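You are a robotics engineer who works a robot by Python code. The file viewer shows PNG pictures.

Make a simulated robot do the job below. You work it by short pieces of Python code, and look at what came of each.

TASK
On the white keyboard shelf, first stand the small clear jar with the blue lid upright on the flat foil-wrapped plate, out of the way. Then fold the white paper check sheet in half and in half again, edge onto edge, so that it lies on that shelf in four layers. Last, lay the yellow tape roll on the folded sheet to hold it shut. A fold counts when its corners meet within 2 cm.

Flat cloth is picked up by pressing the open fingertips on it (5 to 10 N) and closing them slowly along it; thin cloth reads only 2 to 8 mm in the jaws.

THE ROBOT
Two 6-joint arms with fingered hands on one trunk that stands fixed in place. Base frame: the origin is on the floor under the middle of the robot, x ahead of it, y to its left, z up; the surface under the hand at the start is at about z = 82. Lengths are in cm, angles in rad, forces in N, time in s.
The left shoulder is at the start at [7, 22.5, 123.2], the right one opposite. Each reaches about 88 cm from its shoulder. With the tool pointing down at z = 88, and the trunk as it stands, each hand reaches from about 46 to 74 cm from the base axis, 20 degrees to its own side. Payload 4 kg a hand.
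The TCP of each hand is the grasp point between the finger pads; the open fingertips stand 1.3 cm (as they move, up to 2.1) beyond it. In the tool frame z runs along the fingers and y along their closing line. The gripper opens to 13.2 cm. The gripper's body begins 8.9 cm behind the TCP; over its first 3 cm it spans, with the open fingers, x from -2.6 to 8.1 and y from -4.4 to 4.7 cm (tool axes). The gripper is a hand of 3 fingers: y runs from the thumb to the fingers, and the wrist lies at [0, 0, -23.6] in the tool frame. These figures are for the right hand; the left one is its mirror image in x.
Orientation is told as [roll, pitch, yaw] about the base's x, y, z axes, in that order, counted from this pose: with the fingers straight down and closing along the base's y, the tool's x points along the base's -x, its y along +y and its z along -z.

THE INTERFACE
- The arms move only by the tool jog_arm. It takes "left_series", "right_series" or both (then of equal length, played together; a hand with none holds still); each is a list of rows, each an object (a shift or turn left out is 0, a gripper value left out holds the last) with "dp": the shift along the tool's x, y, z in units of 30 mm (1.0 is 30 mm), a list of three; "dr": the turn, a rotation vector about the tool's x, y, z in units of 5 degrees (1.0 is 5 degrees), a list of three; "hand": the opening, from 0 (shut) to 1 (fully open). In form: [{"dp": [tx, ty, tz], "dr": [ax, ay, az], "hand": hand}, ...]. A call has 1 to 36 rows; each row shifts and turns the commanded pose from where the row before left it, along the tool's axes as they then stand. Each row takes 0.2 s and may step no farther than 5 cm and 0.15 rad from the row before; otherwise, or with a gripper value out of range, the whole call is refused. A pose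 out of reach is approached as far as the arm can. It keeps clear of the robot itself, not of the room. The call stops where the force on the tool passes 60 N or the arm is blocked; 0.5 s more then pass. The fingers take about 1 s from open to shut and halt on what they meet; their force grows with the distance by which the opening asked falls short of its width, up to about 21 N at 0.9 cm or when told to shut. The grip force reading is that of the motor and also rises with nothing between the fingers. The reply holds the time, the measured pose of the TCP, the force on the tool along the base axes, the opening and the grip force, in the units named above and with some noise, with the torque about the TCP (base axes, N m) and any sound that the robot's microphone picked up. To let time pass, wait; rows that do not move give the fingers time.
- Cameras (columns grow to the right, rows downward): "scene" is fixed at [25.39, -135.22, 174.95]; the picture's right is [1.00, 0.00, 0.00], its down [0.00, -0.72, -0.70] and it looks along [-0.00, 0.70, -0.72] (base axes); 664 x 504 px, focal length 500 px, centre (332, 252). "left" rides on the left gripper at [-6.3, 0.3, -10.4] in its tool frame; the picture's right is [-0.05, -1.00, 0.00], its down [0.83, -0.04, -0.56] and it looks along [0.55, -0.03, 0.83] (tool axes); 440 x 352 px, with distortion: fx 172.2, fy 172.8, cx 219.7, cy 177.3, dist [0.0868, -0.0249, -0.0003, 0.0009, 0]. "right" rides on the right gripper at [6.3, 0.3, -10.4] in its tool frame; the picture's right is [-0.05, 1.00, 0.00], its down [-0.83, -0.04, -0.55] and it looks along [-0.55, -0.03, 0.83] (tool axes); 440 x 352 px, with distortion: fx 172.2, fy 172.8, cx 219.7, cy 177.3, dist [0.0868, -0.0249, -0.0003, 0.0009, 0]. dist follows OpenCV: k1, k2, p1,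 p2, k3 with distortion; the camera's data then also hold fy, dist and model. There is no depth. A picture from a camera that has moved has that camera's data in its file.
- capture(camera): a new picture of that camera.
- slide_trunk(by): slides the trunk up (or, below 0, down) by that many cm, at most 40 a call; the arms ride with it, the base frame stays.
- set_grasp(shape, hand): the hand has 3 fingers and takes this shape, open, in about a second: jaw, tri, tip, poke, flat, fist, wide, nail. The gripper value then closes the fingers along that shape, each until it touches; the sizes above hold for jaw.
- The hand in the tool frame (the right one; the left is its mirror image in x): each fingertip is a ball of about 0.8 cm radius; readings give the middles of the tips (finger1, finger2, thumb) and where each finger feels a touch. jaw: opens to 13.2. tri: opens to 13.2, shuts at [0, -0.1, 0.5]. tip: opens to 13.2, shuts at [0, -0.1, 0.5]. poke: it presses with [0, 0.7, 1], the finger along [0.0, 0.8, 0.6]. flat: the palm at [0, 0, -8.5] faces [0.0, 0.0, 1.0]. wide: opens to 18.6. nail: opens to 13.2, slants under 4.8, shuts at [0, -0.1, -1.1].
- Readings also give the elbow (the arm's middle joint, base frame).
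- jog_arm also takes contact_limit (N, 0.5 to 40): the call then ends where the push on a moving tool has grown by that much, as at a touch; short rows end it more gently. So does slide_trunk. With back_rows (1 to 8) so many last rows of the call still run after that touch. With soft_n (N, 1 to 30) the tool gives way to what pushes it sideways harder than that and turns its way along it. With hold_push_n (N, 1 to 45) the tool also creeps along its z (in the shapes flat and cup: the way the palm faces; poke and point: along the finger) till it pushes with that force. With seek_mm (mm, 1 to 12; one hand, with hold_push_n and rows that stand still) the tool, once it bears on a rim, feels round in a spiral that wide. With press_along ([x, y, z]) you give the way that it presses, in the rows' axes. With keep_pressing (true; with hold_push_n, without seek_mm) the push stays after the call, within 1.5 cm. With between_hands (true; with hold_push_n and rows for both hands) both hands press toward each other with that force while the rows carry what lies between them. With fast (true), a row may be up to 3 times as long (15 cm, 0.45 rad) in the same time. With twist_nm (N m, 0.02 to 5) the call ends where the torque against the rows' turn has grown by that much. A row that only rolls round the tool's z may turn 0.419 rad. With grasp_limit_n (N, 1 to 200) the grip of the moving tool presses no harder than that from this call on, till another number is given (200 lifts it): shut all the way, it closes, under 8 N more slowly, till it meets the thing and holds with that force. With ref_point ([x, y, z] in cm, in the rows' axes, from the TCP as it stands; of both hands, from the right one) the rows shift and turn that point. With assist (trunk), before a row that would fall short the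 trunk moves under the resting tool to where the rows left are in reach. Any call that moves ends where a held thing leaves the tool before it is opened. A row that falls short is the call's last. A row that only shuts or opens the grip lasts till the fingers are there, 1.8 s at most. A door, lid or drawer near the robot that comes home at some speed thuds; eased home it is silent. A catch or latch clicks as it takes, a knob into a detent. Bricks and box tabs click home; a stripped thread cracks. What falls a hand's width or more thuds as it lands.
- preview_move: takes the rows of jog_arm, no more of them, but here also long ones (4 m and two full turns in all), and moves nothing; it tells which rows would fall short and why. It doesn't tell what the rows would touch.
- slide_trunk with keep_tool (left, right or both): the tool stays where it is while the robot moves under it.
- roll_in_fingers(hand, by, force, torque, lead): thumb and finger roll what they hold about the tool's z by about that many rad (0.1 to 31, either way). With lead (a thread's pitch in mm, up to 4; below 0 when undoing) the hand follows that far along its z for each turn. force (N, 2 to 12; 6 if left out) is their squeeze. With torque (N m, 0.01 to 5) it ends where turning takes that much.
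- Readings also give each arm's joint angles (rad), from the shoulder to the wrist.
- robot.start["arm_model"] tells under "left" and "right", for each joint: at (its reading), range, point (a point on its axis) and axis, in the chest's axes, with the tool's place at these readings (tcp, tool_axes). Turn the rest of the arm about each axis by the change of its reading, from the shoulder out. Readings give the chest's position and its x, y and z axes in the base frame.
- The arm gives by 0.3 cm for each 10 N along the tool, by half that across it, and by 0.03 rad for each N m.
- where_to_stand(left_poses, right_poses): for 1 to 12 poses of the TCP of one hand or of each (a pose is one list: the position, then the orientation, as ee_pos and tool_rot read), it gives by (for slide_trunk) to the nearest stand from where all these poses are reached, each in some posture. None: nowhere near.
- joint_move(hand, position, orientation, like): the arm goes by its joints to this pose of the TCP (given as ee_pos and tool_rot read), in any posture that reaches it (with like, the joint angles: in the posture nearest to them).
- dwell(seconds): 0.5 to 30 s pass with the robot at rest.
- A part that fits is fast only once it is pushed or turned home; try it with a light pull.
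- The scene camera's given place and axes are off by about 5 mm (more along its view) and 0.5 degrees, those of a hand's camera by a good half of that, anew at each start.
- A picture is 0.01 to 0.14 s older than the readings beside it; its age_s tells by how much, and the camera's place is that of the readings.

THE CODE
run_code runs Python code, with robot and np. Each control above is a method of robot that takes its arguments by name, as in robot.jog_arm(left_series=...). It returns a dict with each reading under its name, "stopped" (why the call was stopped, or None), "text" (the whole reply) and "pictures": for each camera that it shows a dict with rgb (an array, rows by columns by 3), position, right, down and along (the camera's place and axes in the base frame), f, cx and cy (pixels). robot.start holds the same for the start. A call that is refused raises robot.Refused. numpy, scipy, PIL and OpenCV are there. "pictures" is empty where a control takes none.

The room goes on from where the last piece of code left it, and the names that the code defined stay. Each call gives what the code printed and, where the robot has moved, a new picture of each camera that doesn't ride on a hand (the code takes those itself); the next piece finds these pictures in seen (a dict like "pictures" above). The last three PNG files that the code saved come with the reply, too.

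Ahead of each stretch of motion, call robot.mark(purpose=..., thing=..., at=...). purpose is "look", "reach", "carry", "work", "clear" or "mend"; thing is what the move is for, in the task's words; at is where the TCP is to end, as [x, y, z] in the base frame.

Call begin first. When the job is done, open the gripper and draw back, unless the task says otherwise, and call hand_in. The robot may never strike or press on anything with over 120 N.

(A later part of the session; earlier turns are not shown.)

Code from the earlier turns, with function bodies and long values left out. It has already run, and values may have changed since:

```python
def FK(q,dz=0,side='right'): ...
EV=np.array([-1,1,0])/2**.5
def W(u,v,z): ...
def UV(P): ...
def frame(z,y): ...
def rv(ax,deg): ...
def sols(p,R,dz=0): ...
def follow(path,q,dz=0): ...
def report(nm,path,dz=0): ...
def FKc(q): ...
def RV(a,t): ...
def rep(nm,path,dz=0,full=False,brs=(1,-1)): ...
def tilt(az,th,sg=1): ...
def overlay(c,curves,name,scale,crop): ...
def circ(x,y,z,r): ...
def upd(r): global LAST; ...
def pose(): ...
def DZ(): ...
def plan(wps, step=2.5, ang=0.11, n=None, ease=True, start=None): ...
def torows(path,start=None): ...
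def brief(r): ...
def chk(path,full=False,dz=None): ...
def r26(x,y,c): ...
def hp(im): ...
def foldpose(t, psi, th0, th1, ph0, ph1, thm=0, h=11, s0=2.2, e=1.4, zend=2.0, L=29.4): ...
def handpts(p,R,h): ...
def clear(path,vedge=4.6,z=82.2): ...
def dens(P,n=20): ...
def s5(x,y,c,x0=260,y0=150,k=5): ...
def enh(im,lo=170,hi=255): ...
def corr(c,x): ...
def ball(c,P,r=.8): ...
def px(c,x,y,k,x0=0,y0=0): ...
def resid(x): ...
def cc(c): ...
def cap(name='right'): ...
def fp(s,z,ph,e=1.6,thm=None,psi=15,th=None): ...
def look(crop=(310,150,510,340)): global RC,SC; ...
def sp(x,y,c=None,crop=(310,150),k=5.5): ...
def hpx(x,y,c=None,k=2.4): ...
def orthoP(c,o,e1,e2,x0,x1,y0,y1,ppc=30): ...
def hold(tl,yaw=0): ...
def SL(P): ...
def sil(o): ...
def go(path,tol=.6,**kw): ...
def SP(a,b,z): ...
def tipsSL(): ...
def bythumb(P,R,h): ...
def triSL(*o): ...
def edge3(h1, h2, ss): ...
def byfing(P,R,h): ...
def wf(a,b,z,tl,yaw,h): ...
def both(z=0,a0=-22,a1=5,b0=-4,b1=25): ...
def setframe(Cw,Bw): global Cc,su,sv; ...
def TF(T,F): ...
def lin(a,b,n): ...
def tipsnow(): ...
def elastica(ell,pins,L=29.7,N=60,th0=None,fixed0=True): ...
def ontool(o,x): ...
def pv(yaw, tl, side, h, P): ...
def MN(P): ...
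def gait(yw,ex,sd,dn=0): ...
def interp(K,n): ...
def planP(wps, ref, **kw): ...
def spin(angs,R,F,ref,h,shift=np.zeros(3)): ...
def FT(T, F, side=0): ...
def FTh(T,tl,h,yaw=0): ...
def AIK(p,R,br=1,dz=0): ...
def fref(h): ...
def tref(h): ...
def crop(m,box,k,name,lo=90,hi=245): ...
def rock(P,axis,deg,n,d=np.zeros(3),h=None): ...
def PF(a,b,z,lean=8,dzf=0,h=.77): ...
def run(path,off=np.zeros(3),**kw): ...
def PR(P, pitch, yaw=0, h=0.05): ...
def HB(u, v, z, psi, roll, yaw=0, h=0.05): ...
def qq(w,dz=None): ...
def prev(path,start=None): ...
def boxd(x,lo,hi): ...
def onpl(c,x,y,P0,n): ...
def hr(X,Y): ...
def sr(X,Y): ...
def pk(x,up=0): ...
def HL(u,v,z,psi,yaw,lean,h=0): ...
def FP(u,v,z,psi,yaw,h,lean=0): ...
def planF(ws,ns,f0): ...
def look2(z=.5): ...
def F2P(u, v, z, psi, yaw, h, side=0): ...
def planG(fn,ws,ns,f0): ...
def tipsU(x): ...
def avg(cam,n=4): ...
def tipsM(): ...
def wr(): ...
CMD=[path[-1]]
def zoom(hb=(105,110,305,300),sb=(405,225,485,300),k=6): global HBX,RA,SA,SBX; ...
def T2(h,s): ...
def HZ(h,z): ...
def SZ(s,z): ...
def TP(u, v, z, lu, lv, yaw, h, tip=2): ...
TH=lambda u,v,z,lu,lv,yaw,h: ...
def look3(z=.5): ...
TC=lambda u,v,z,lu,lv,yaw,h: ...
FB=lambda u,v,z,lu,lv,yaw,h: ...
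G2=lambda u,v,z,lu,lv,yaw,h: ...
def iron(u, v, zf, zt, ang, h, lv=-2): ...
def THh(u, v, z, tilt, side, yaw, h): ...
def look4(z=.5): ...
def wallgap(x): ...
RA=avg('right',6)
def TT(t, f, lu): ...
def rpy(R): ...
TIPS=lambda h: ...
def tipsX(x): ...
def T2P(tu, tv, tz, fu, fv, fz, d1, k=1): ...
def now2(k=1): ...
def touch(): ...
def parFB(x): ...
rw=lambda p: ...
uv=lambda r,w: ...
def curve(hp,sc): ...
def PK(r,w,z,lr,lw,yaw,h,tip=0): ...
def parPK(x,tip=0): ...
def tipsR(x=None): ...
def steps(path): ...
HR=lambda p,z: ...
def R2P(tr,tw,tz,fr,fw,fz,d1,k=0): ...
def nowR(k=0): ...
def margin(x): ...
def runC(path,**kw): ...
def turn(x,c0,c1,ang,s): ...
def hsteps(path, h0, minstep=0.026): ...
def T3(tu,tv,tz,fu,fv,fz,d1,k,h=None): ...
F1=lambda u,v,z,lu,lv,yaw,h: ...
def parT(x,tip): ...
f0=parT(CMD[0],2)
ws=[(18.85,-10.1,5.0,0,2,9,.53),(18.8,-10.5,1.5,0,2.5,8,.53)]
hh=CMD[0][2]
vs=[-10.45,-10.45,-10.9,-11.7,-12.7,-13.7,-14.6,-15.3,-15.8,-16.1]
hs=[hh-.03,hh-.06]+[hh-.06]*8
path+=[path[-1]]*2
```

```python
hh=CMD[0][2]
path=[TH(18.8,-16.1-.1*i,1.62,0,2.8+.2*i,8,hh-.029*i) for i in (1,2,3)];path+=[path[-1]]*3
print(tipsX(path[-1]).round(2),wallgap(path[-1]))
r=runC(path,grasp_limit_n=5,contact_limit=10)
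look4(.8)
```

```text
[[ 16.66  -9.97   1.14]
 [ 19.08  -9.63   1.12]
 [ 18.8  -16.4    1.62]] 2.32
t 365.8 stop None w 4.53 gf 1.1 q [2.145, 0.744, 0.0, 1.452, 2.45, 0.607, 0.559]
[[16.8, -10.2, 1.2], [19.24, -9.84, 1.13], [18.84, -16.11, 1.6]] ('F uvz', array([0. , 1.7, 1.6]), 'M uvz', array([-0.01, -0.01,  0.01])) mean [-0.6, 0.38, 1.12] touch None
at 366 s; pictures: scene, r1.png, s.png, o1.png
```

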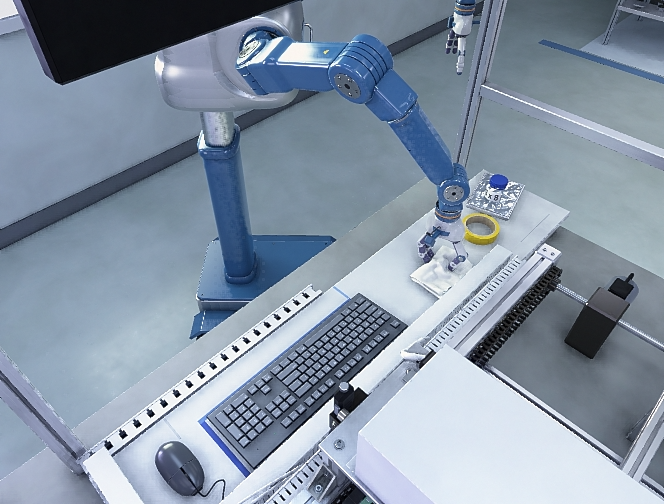

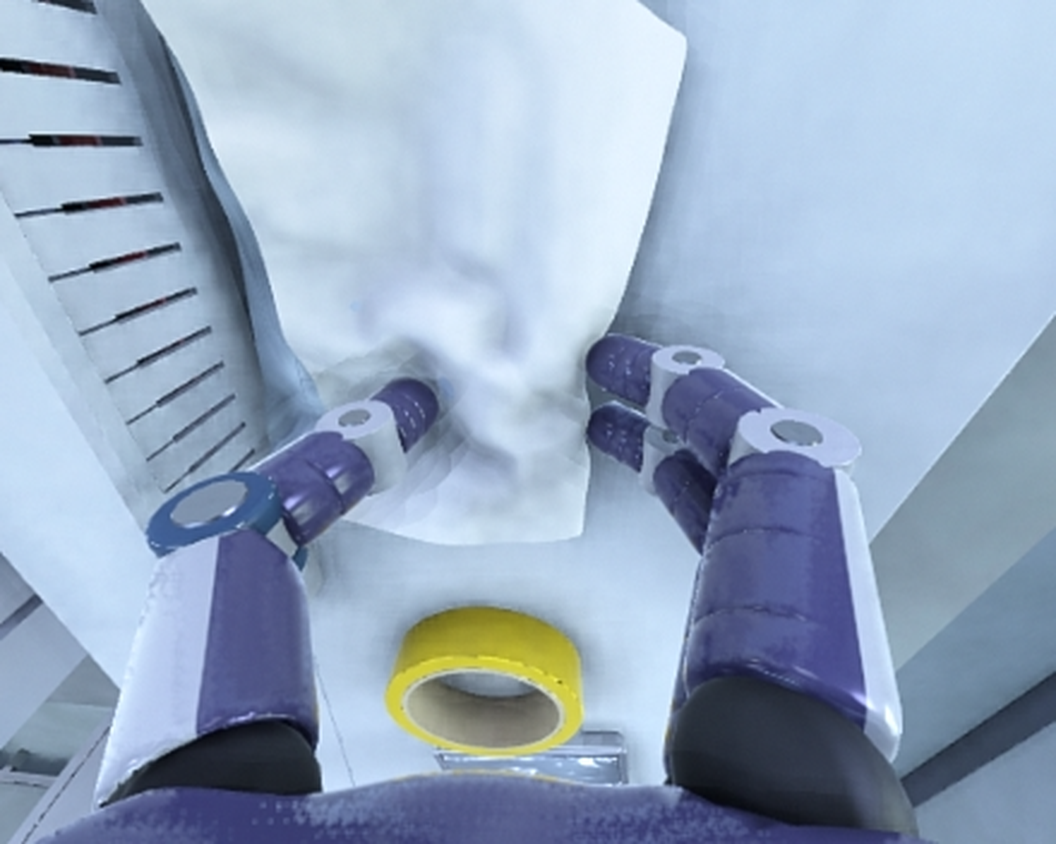

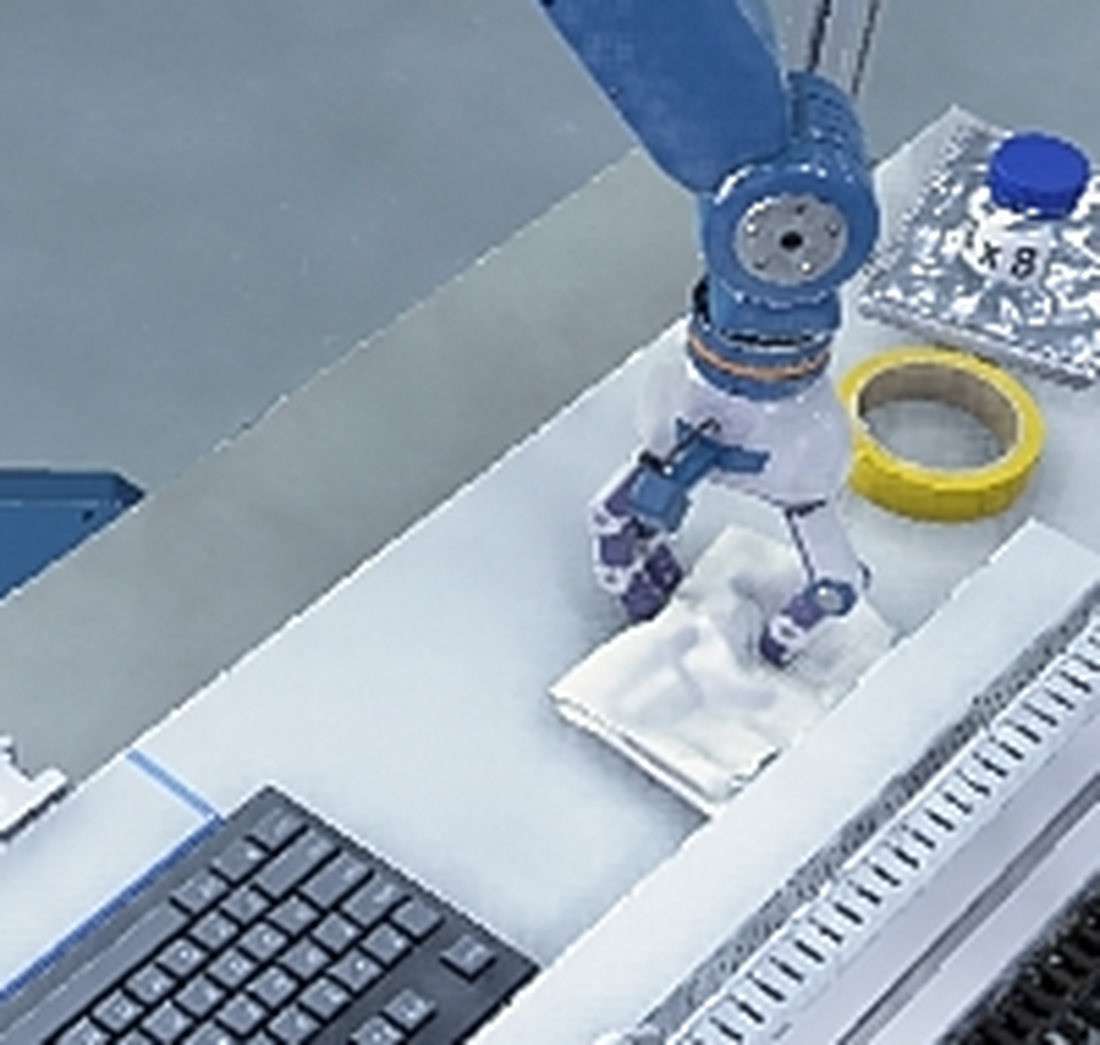

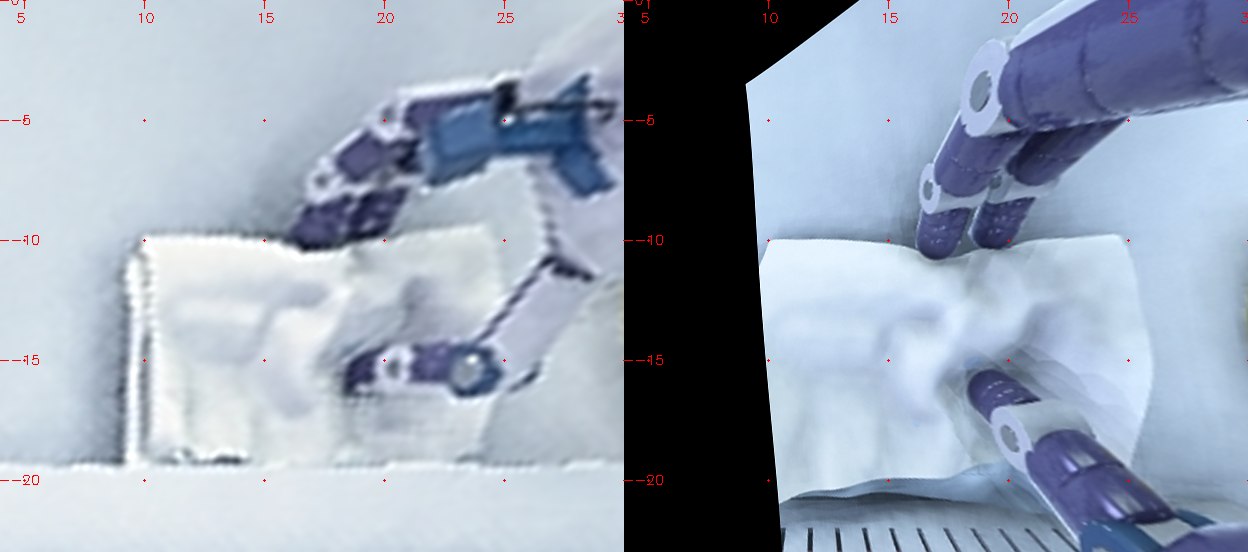

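```python
zoom(hb=(40,0,300,245),sb=(403,238,483,305),k=4)
crop(RA['m'],(40,0,300,245),4,'c1.png',100,250)
```

```text
at 366 s; pictures: c2.png, c1.png
```

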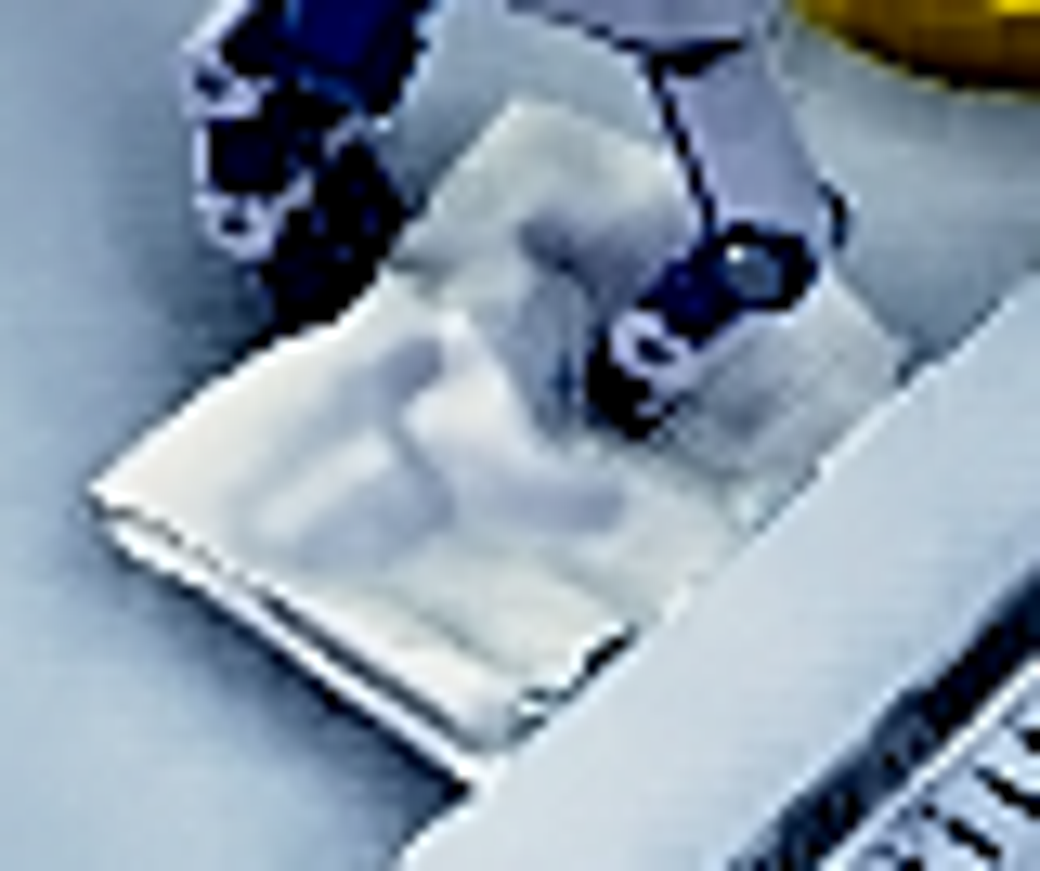

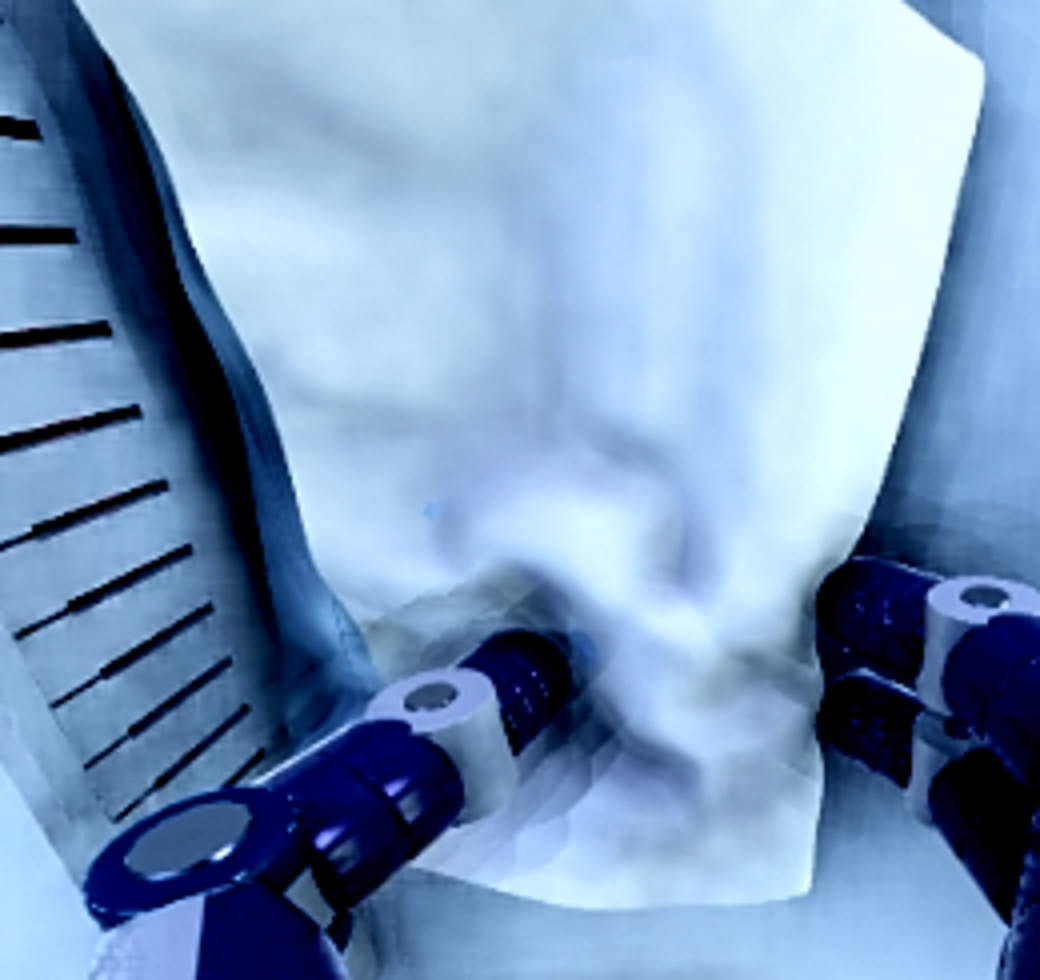

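```python
print('kink',T2((808,890),(520,98)),'vertex',T2((985,68),(88,492)))
print('L4 free',curve([(415,868),(520,897),(600,908),(720,904)],[(520,98),(620,125),(680,160),(830,270),(905,355)]))
print('D',[SZ((905,355),z).tolist() for z in (1,2,3)])
print('wall base',[HZ(p,-.1).tolist() for p in [(130,330),(215,500),(280,680)]])
for z in (.5,1,1.5): print(z,'L3',[HZ(p,z).tolist() for p in [(185,290),(240,420),(270,600),(287,730)]],'L4',[HZ(p,z).tolist() for p in [(190,235),(265,390),(315,560),(378,675)]])
```

```text
kink (array([ 22.8, -10.1,   2.3]), 0.03) vertex (array([10. , -9.9,  0.6]), 0.07)
L4 free [([22.1, -17.8, 3.4], 0.01), ([21.4, -15.4, 4.5], 0.02), ([21.9, -14.1, 4.2], 0.0), ([22.0, -12.0, 3.7], 0.0)]
D [[23.5, -18.9], [22.6, -19.3], [21.7, -19.7]]
wall base [[14.1, -22.4], [16.8, -22.0], [20.6, -21.9]]
0.5 L3 [[13.4, -20.9], [15.1, -20.7], [18.4, -21.1], [21.5, -21.6]] L4 [[12.7, -20.6], [14.6, -20.1], [17.5, -20.1], [19.8, -19.4]]
1 L3 [[13.3, -20.5], [15.0, -20.3], [18.1, -20.7], [21.1, -21.2]] L4 [[12.7, -20.2], [14.5, -19.8], [17.2, -19.7], [19.5, -19.1]]
1.5 L3 [[13.3, -20.2], [14.9, -20.0], [17.8, -20.4], [20.7, -20.8]] L4 [[12.6, -19.9], [14.4, -19.5], [17.0, -19.4], [19.2, -18.8]]
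at 366 s; pictures: none, as the robot has not moved
```

```python
print('knuckle',T2((185,835),(752,265)),'edge of disc',HZ((85,890),5.5),HZ((85,890),4.5))
print('duct top edge',[SZ(p,5.25).tolist() for p in [(470,790),(750,535),(1030,280)]])
print('duct top edge hand',[HZ(p,5.25).tolist() for p in [(5,755),(80,870)]],[HZ(p,4.5).tolist() for p in [(5,755),(80,870)]])
P=handpts(*pose(),4.53/13.2);print(P[8:12].round(1),wallgap((*pose(),4.53/13.2)))
```

```text
knuckle (array([ 17.8, -18. ,   7.1]), 0.03) edge of disc [ 20.9 -21.5] [ 22.2 -22.8]
duct top edge [[5.7, -21.0], [14.0, -21.1], [22.9, -21.1]]
duct top edge hand [[18.6, -21.8], [20.7, -21.7]] [[19.3, -22.7], [21.7, -22.7]]
[[ 18.8 -16.1  83.6   0.8]
 [ 19.  -17.3  85.2   0.9]
 [ 19.1 -17.5  87.5   1.1]
 [ 18.9 -16.1  92.6   1.2]] 2.41
at 366 s; pictures: none, as the robot has not moved
```

```python
p,R,hh=CMD[0]
path=[(p-EV*d,R,hh-.026*k) for d,k in ((.28,1),(.56,1),(.84,2),(1.12,2),(1.38,3))];path+=[path[-1]]*3
print(tipsX(path[-1]).round(2),wallgap(path[-1]))
r=runC(path,grasp_limit_n=5,contact_limit=8)
look4(.8)
```

```text
[[ 16.73 -11.86   1.17]
 [ 19.15 -11.52   1.15]
 [ 18.73 -17.27   1.59]] 1.22
t 368.0 stop None w 3.76 gf 0.2 q [2.108, 0.724, 0.0, 1.377, 2.536, 0.634, 0.478]
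[[16.81, -11.8, 1.19], [19.2, -11.61, 1.01], [18.76, -17.11, 1.58]] ('F uvz', array([-0.7,  3.3,  2.1]), 'M uvz', array([ 0.01, -0.04, -0.01])) mean [-1.63, 1.35, 1.51] touch None
at 368 s; pictures: scene, r1.png, s.png, o1.png
```

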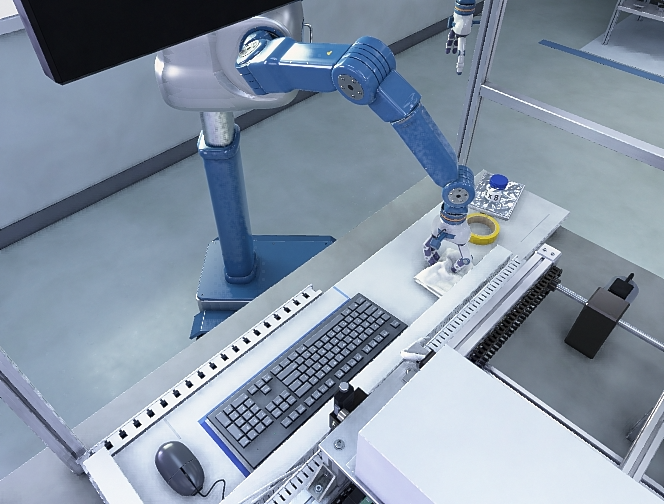

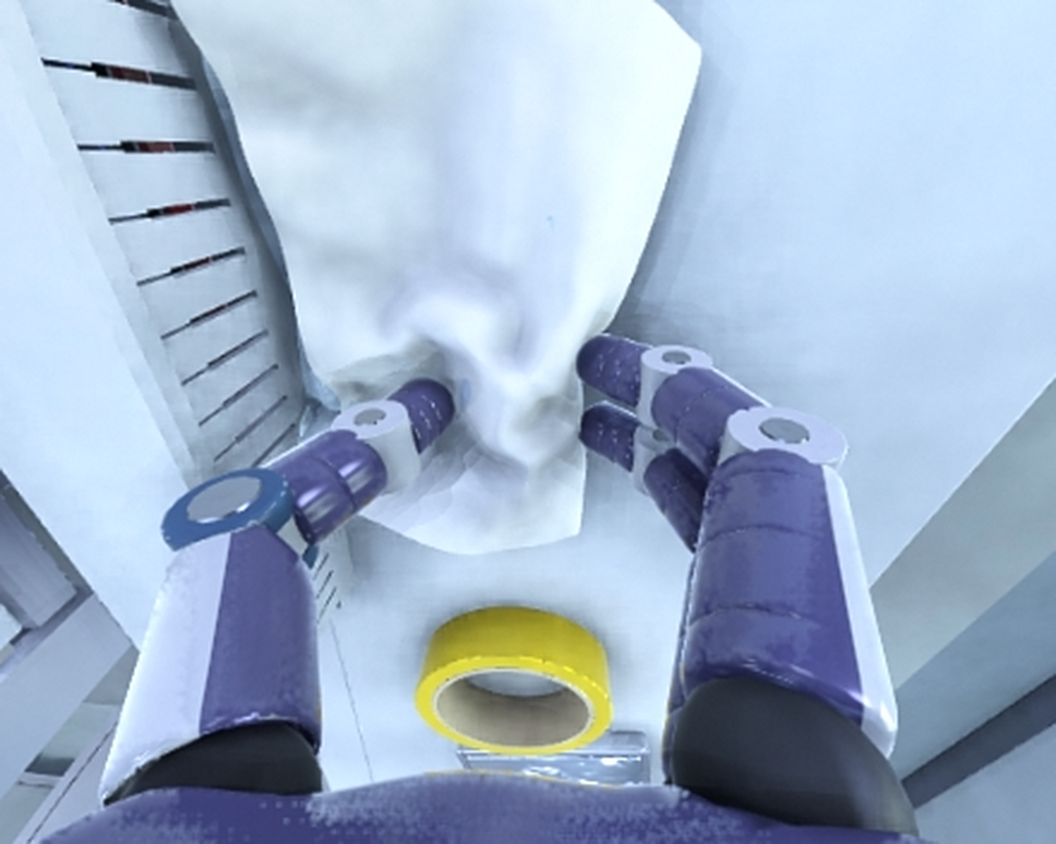

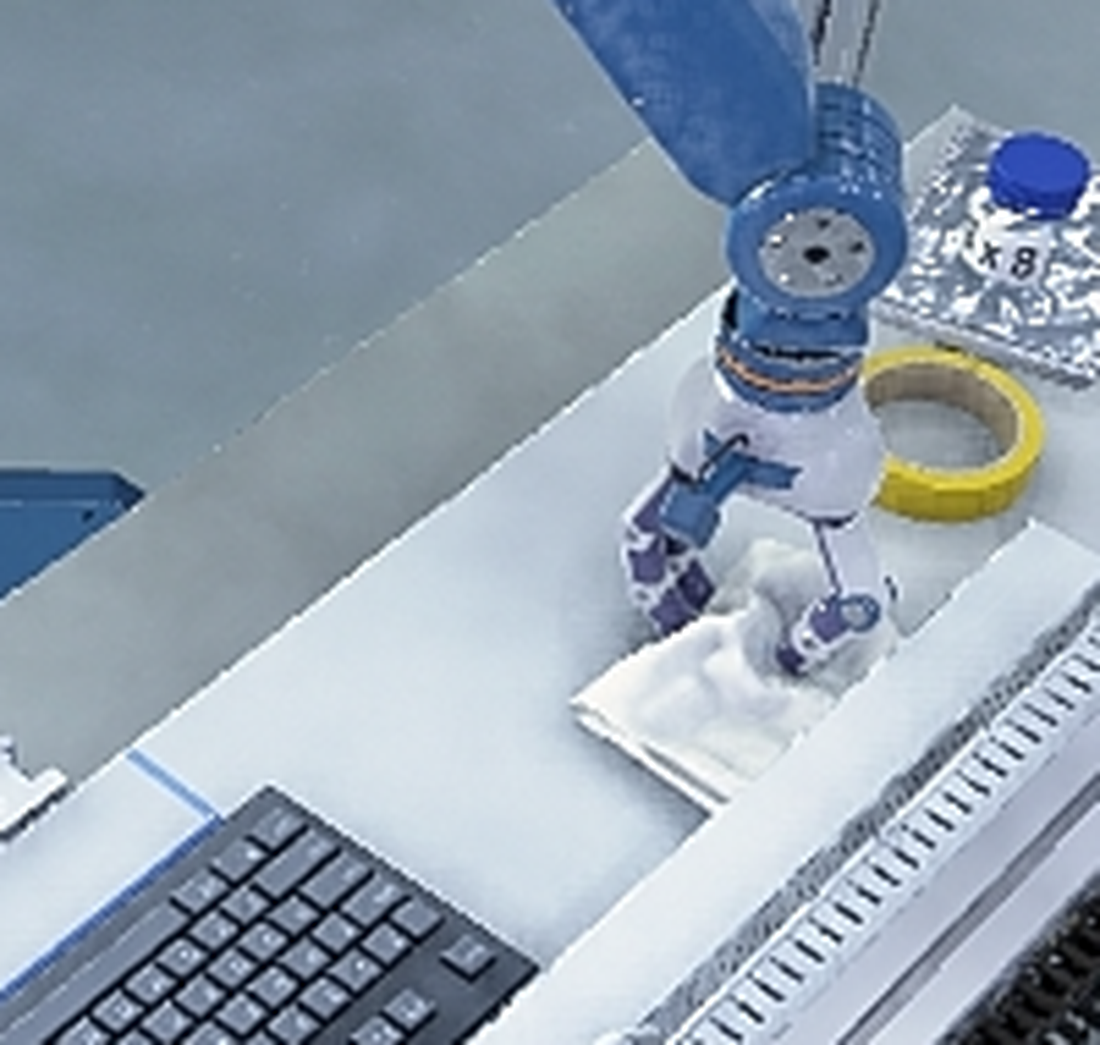

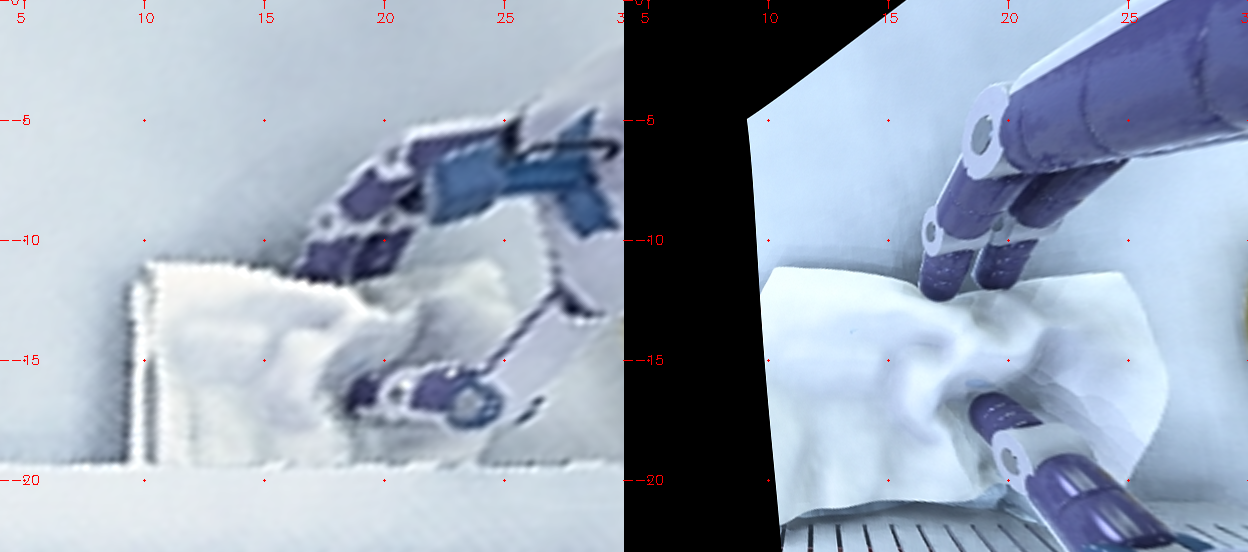

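```python
zoom(hb=(50,0,310,245),sb=(403,238,483,305),k=4)
crop(RA['m'],(50,0,310,245),4,'c1.png',90,250)
```

```text
at 368 s; pictures: c2.png, c1.png
```

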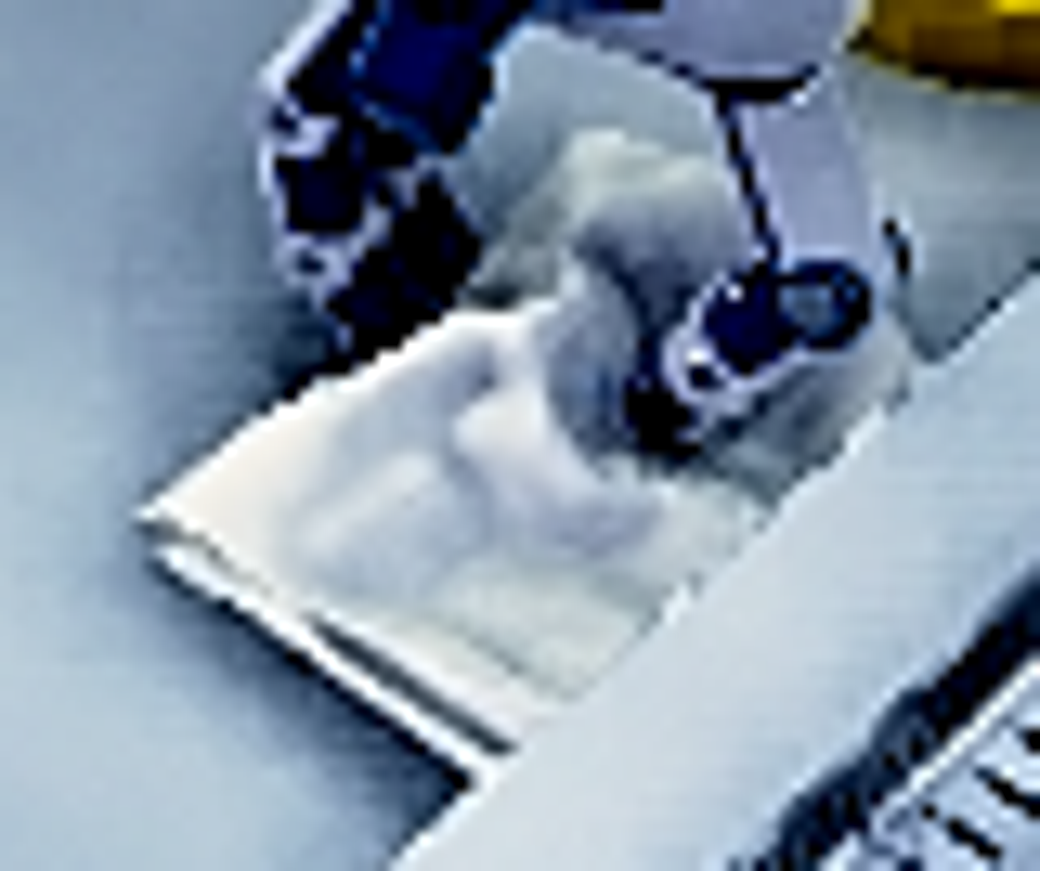

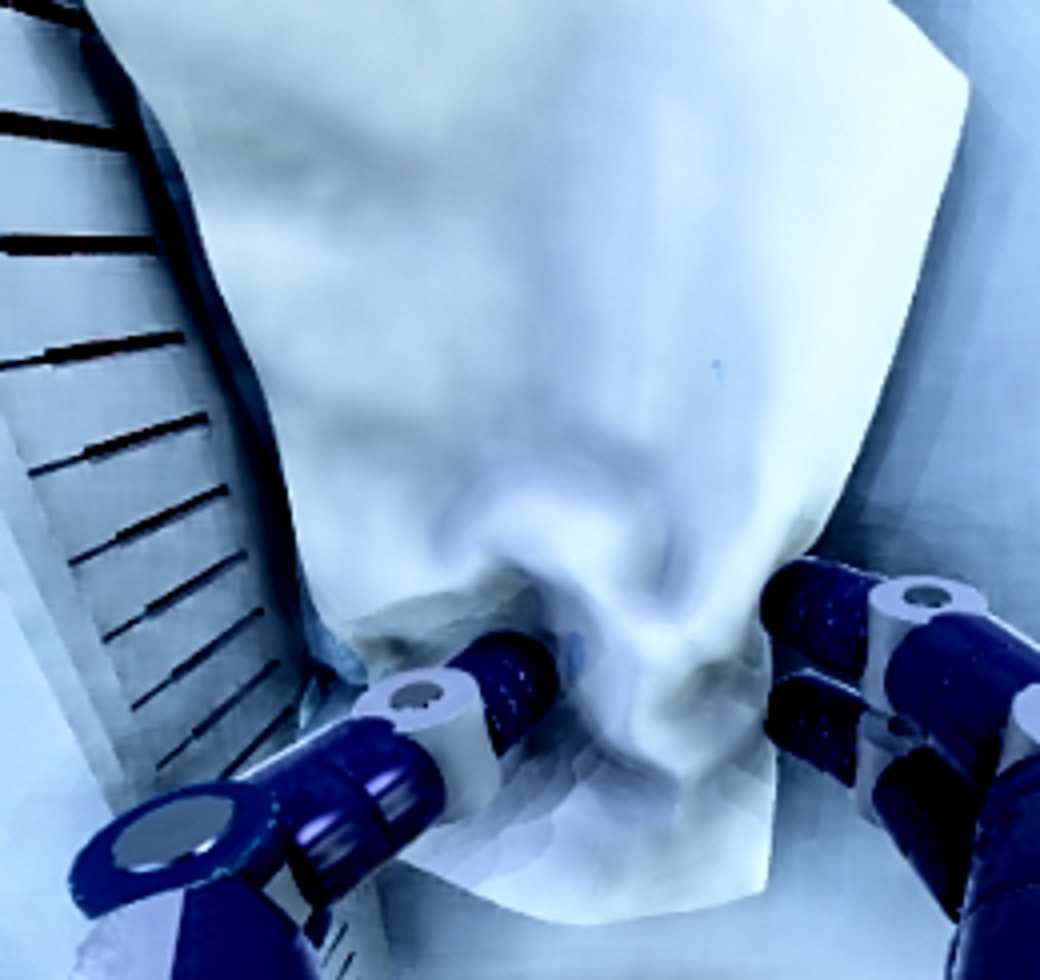

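```python
f0=parT(CMD[0],2);print(np.round(f0,2));hh=f0[6];tu,tv=f0[:2]
path=[TH(tu,tv,1.1,0,1.2,8,hh),TH(tu,tv,.62,1,-1.2,8,hh),TH(tu,tv+.1,.42,2,-2.8,8,hh),TH(tu,tv+.55,.36,2,-5.5,8,hh)]
def THt(u,v,z,tilt,yaw,h,side=0):
    a=np.radians(yaw);d=np.array([-np.sin(a),np.cos(a)]);e=np.array([np.cos(a),np.sin(a)]);l=-tilt*d+side*e
    return TH(u,v,z,l[0],l[1],yaw,h)
rot=planG(THt,[(tu,-14.2,.36,8,12,hh),(tu,-10.2,.36,9,42,hh),(19,-7.6,.36,9,85,hh),(19,-7.3,.36,9,98,hh)],(3,5,7,3),(tu,tv+.55,.36,5.7,8,hh))
path+=rot+[rot[-1]]*2
print([margin(x)[0] for x in path[:9]],[wallgap(x) for x in path[:7]],steps(path));chk(path)
for x in path[:6]+path[-1:]: print(tipsX(x).round(2).tolist())
```

```text
[ 18.73 -17.27   1.59   0.     3.4    8.     0.3 ]
[0.25, 0.17, 0.13, 0.07, 0.07, 0.09, 0.11, 0.15, 0.2] [1.08, 0.92, 0.92, 1.2, 1.99, 2.79, 3.6] 0.127
rows 24 margin 0.07@4 top elbow uvz [  7.22   6.54 132.56] end q [ 2.19  0.73  1.63  2.16  0.67 -0.69]
[[16.73, -11.85, 0.89], [19.15, -11.51, 0.88], [18.73, -17.27, 1.1]]
[[16.73, -11.85, 0.67], [19.15, -11.51, 0.63], [18.73, -17.27, 0.62]]
[[16.74, -11.75, 0.65], [19.15, -11.41, 0.59], [18.73, -17.17, 0.42]]
[[16.74, -11.31, 0.85], [19.16, -10.97, 0.8], [18.73, -16.72, 0.36]]
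[[16.68, -10.49, 0.92], [19.1, -10.13, 0.92], [18.73, -15.87, 0.36]]
[[16.55, -9.71, 1.0], [18.95, -9.29, 1.0], [18.73, -15.03, 0.36]]
[[13.63, -9.29, 1.15], [13.29, -6.87, 1.15], [19.0, -7.3, 0.36]]
at 368 s; pictures: none, as the robot has not moved
```

```python
robot.mark(purpose='work',thing='white paper check sheet',at=path[-1][0].round(1).tolist())
r=runC(path[:5],grasp_limit_n=5)
look4(.8)
```

```text
t 369.5 stop None w 3.89 gf 0.1 q [2.028, 0.688, 0.0, 1.248, 2.749, 0.796, 0.302]
[[16.72, -10.65, 1.31], [19.07, -10.27, 1.1], [18.7, -15.91, 1.06]] ('F uvz', array([ 1.4, -1.4,  9.5]), 'M uvz', array([-0.31, -0.04,  0.06])) mean None touch None
at 369 s; pictures: scene, r1.png, s.png, o1.png
```

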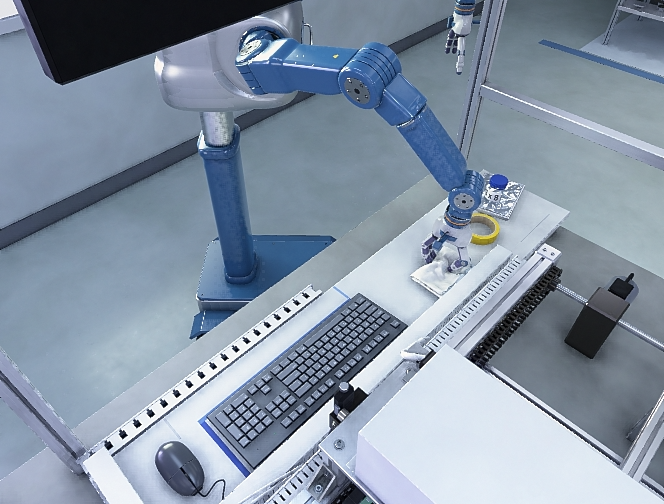

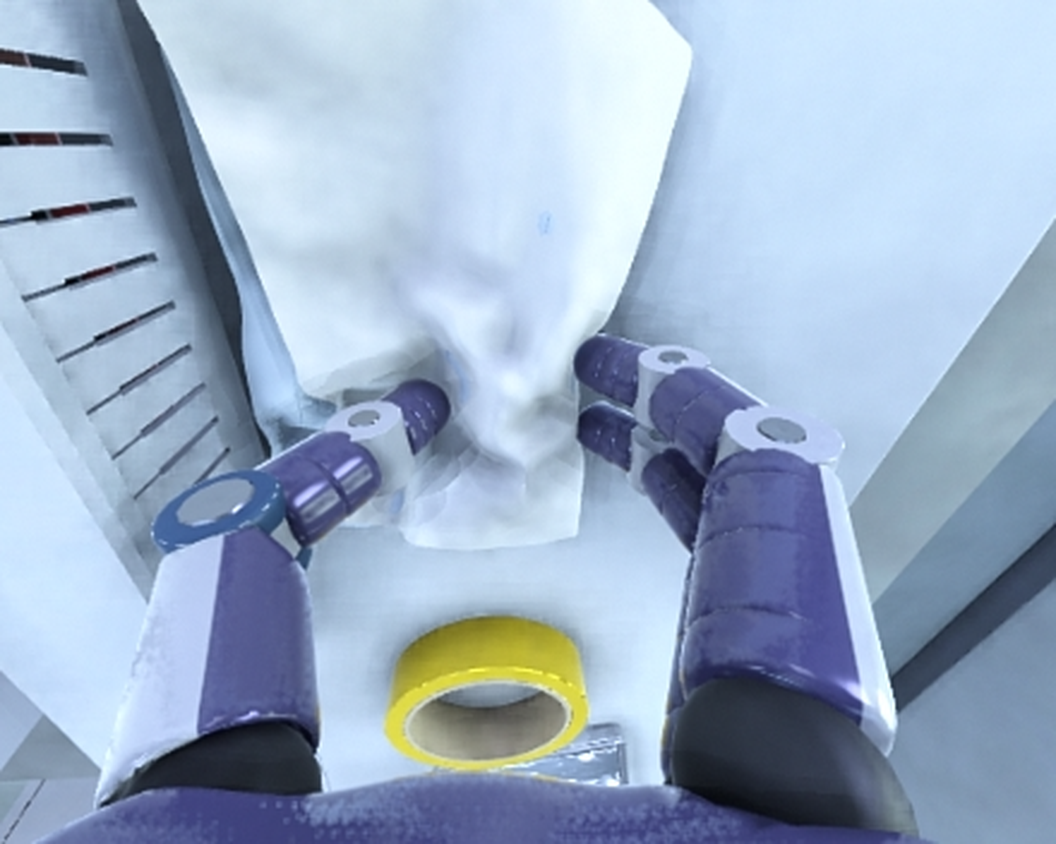

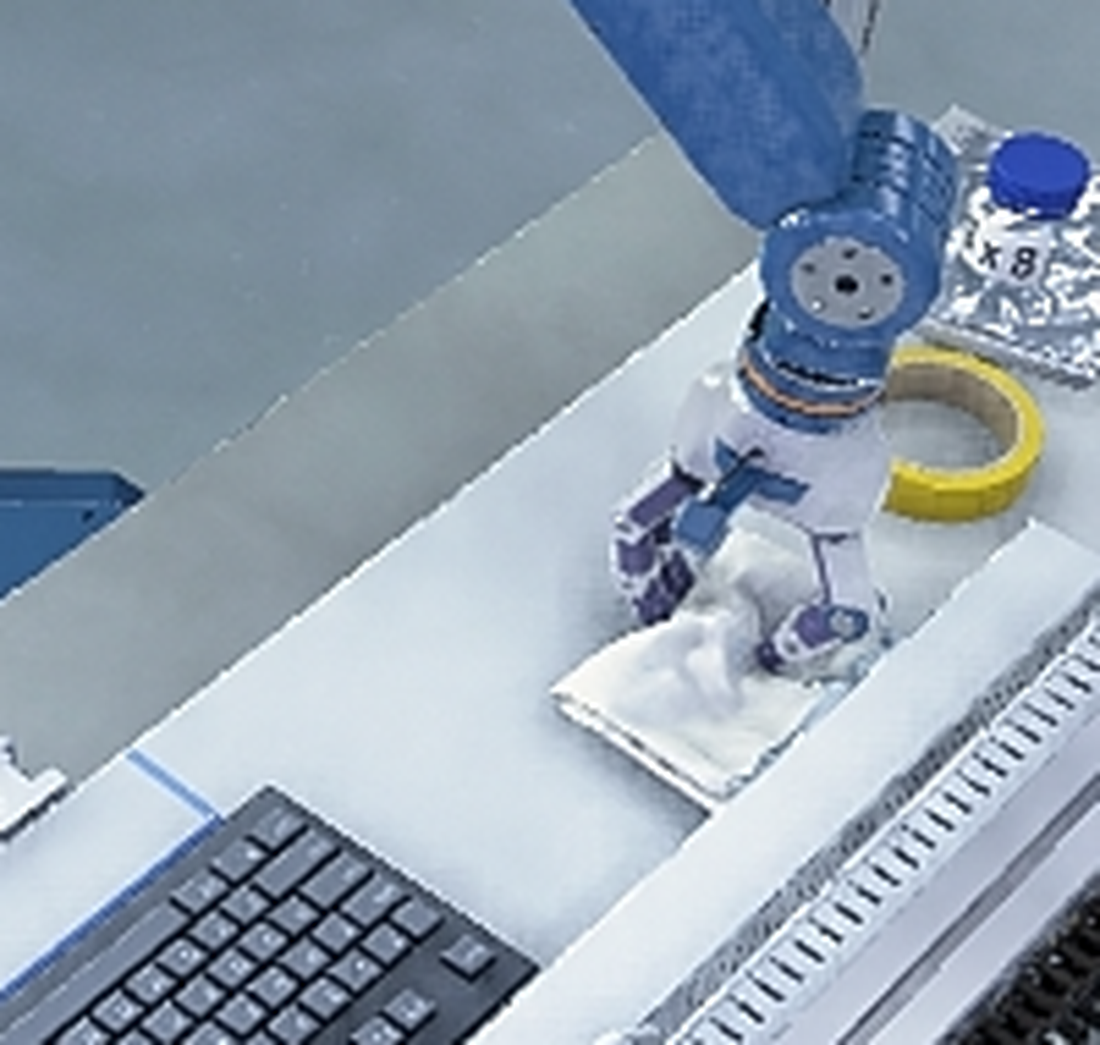

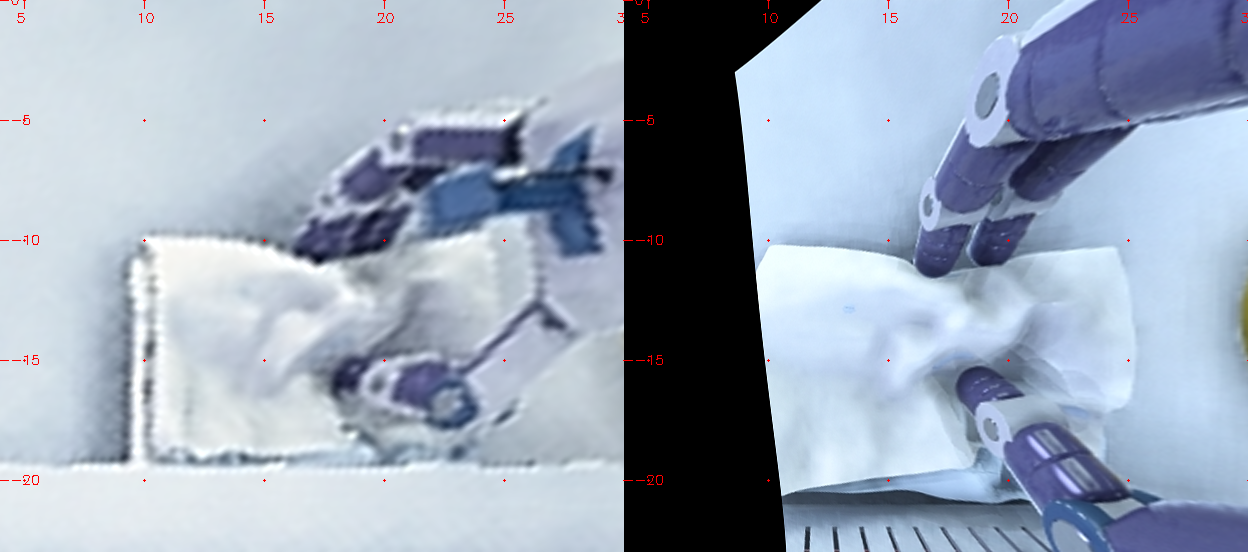

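```python
r=runC(path[5:],grasp_limit_n=5)
look4(.8)
```

```text
t 373.3 stop None w 3.79 gf 0.6 q [2.201, 0.73, 0.0, 1.642, 2.126, 0.654, -0.66]
[[13.96, -9.44, 1.61], [13.61, -7.06, 1.36], [18.93, -7.52, 1.13]] ('F uvz', array([ 0. , -2.1, 13.7]), 'M uvz', array([-0.  , -0.37, -0.04])) mean [1.39, -1.76, 13.54] touch None
at 373 s; pictures: scene, r1.png, s.png, o1.png
```

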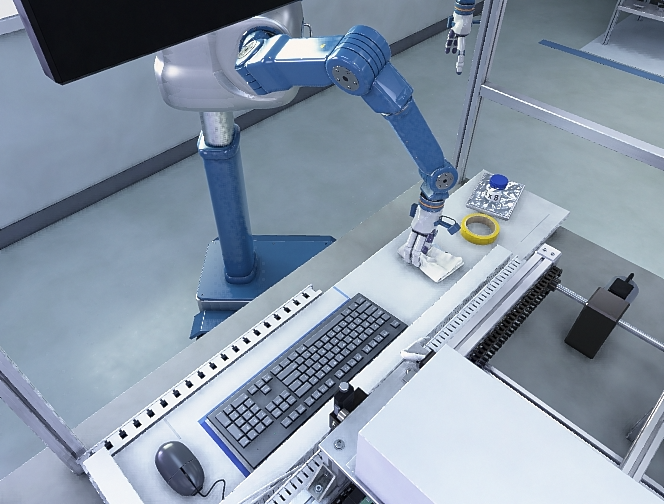

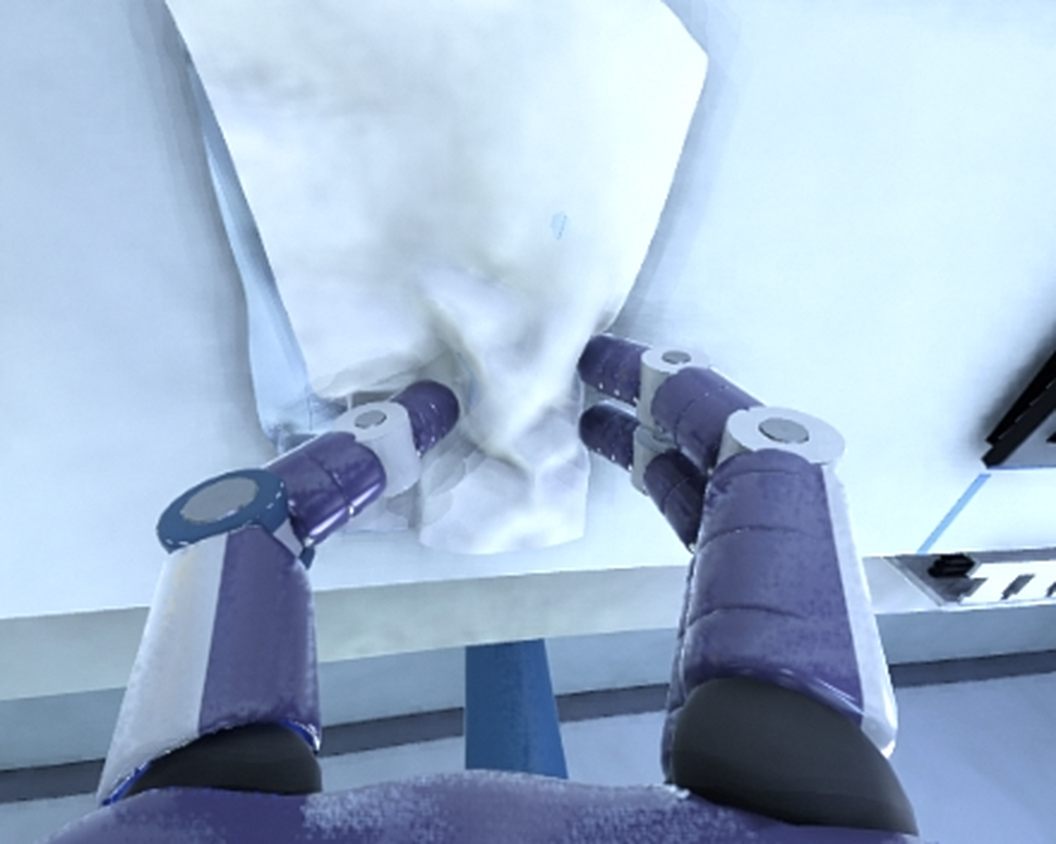

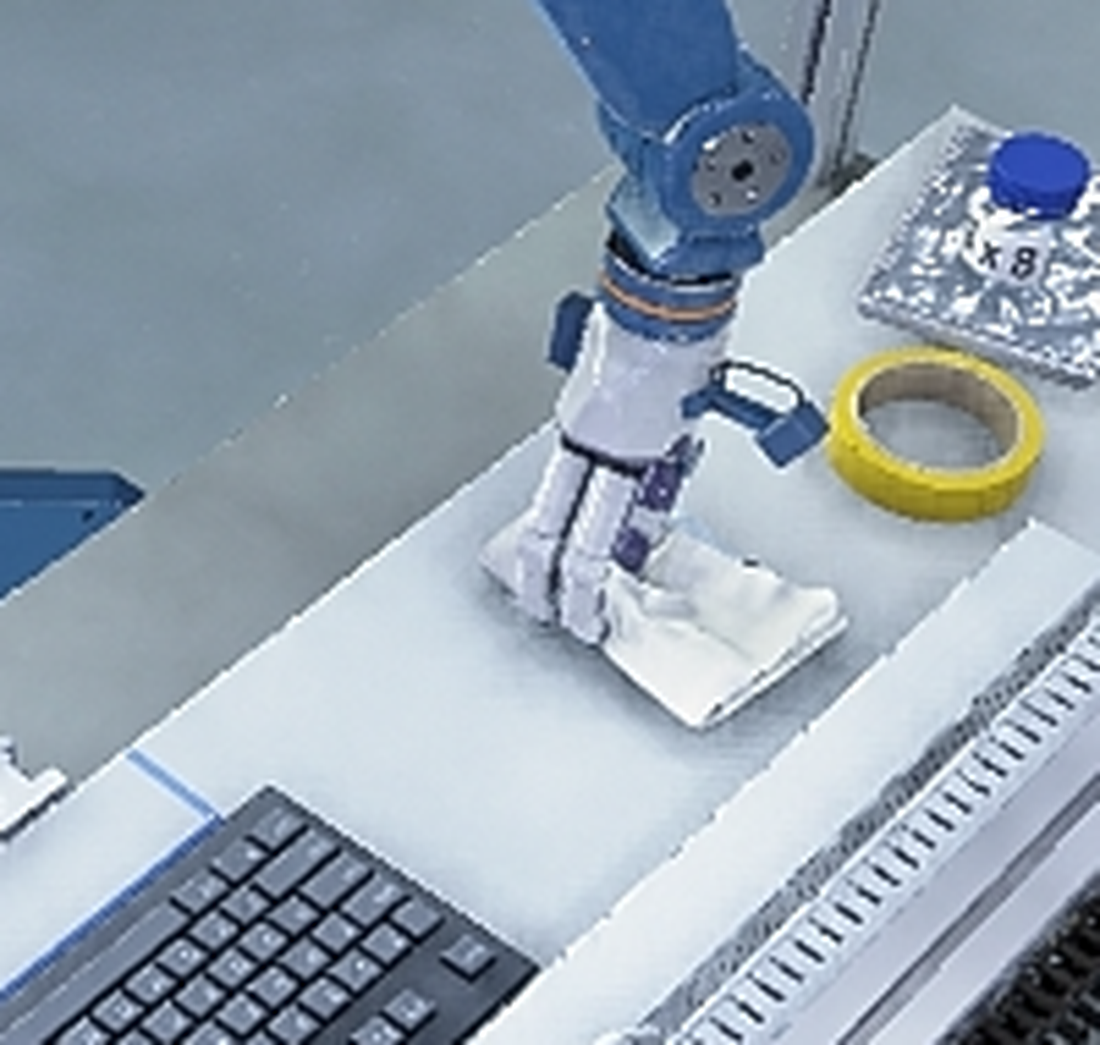

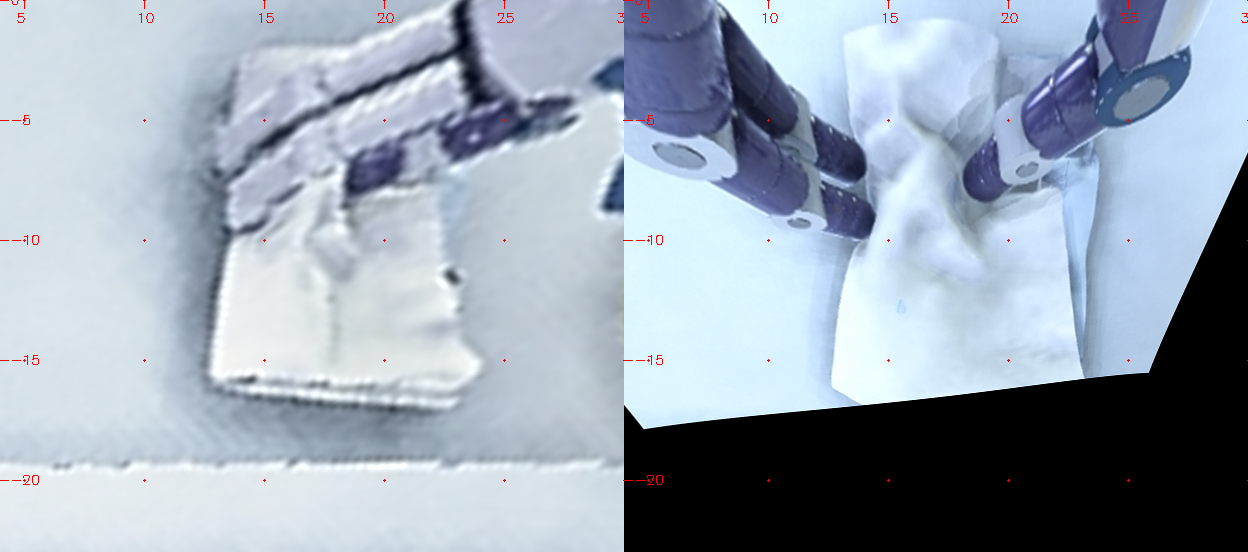

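```python
zoom(hb=(85,85,275,240),sb=(390,232,470,290),k=6)
crop(RA['m'],(85,85,275,240),6,'c1.png',130,255)
```

```text
at 373 s; pictures: c2.png, c1.png
```

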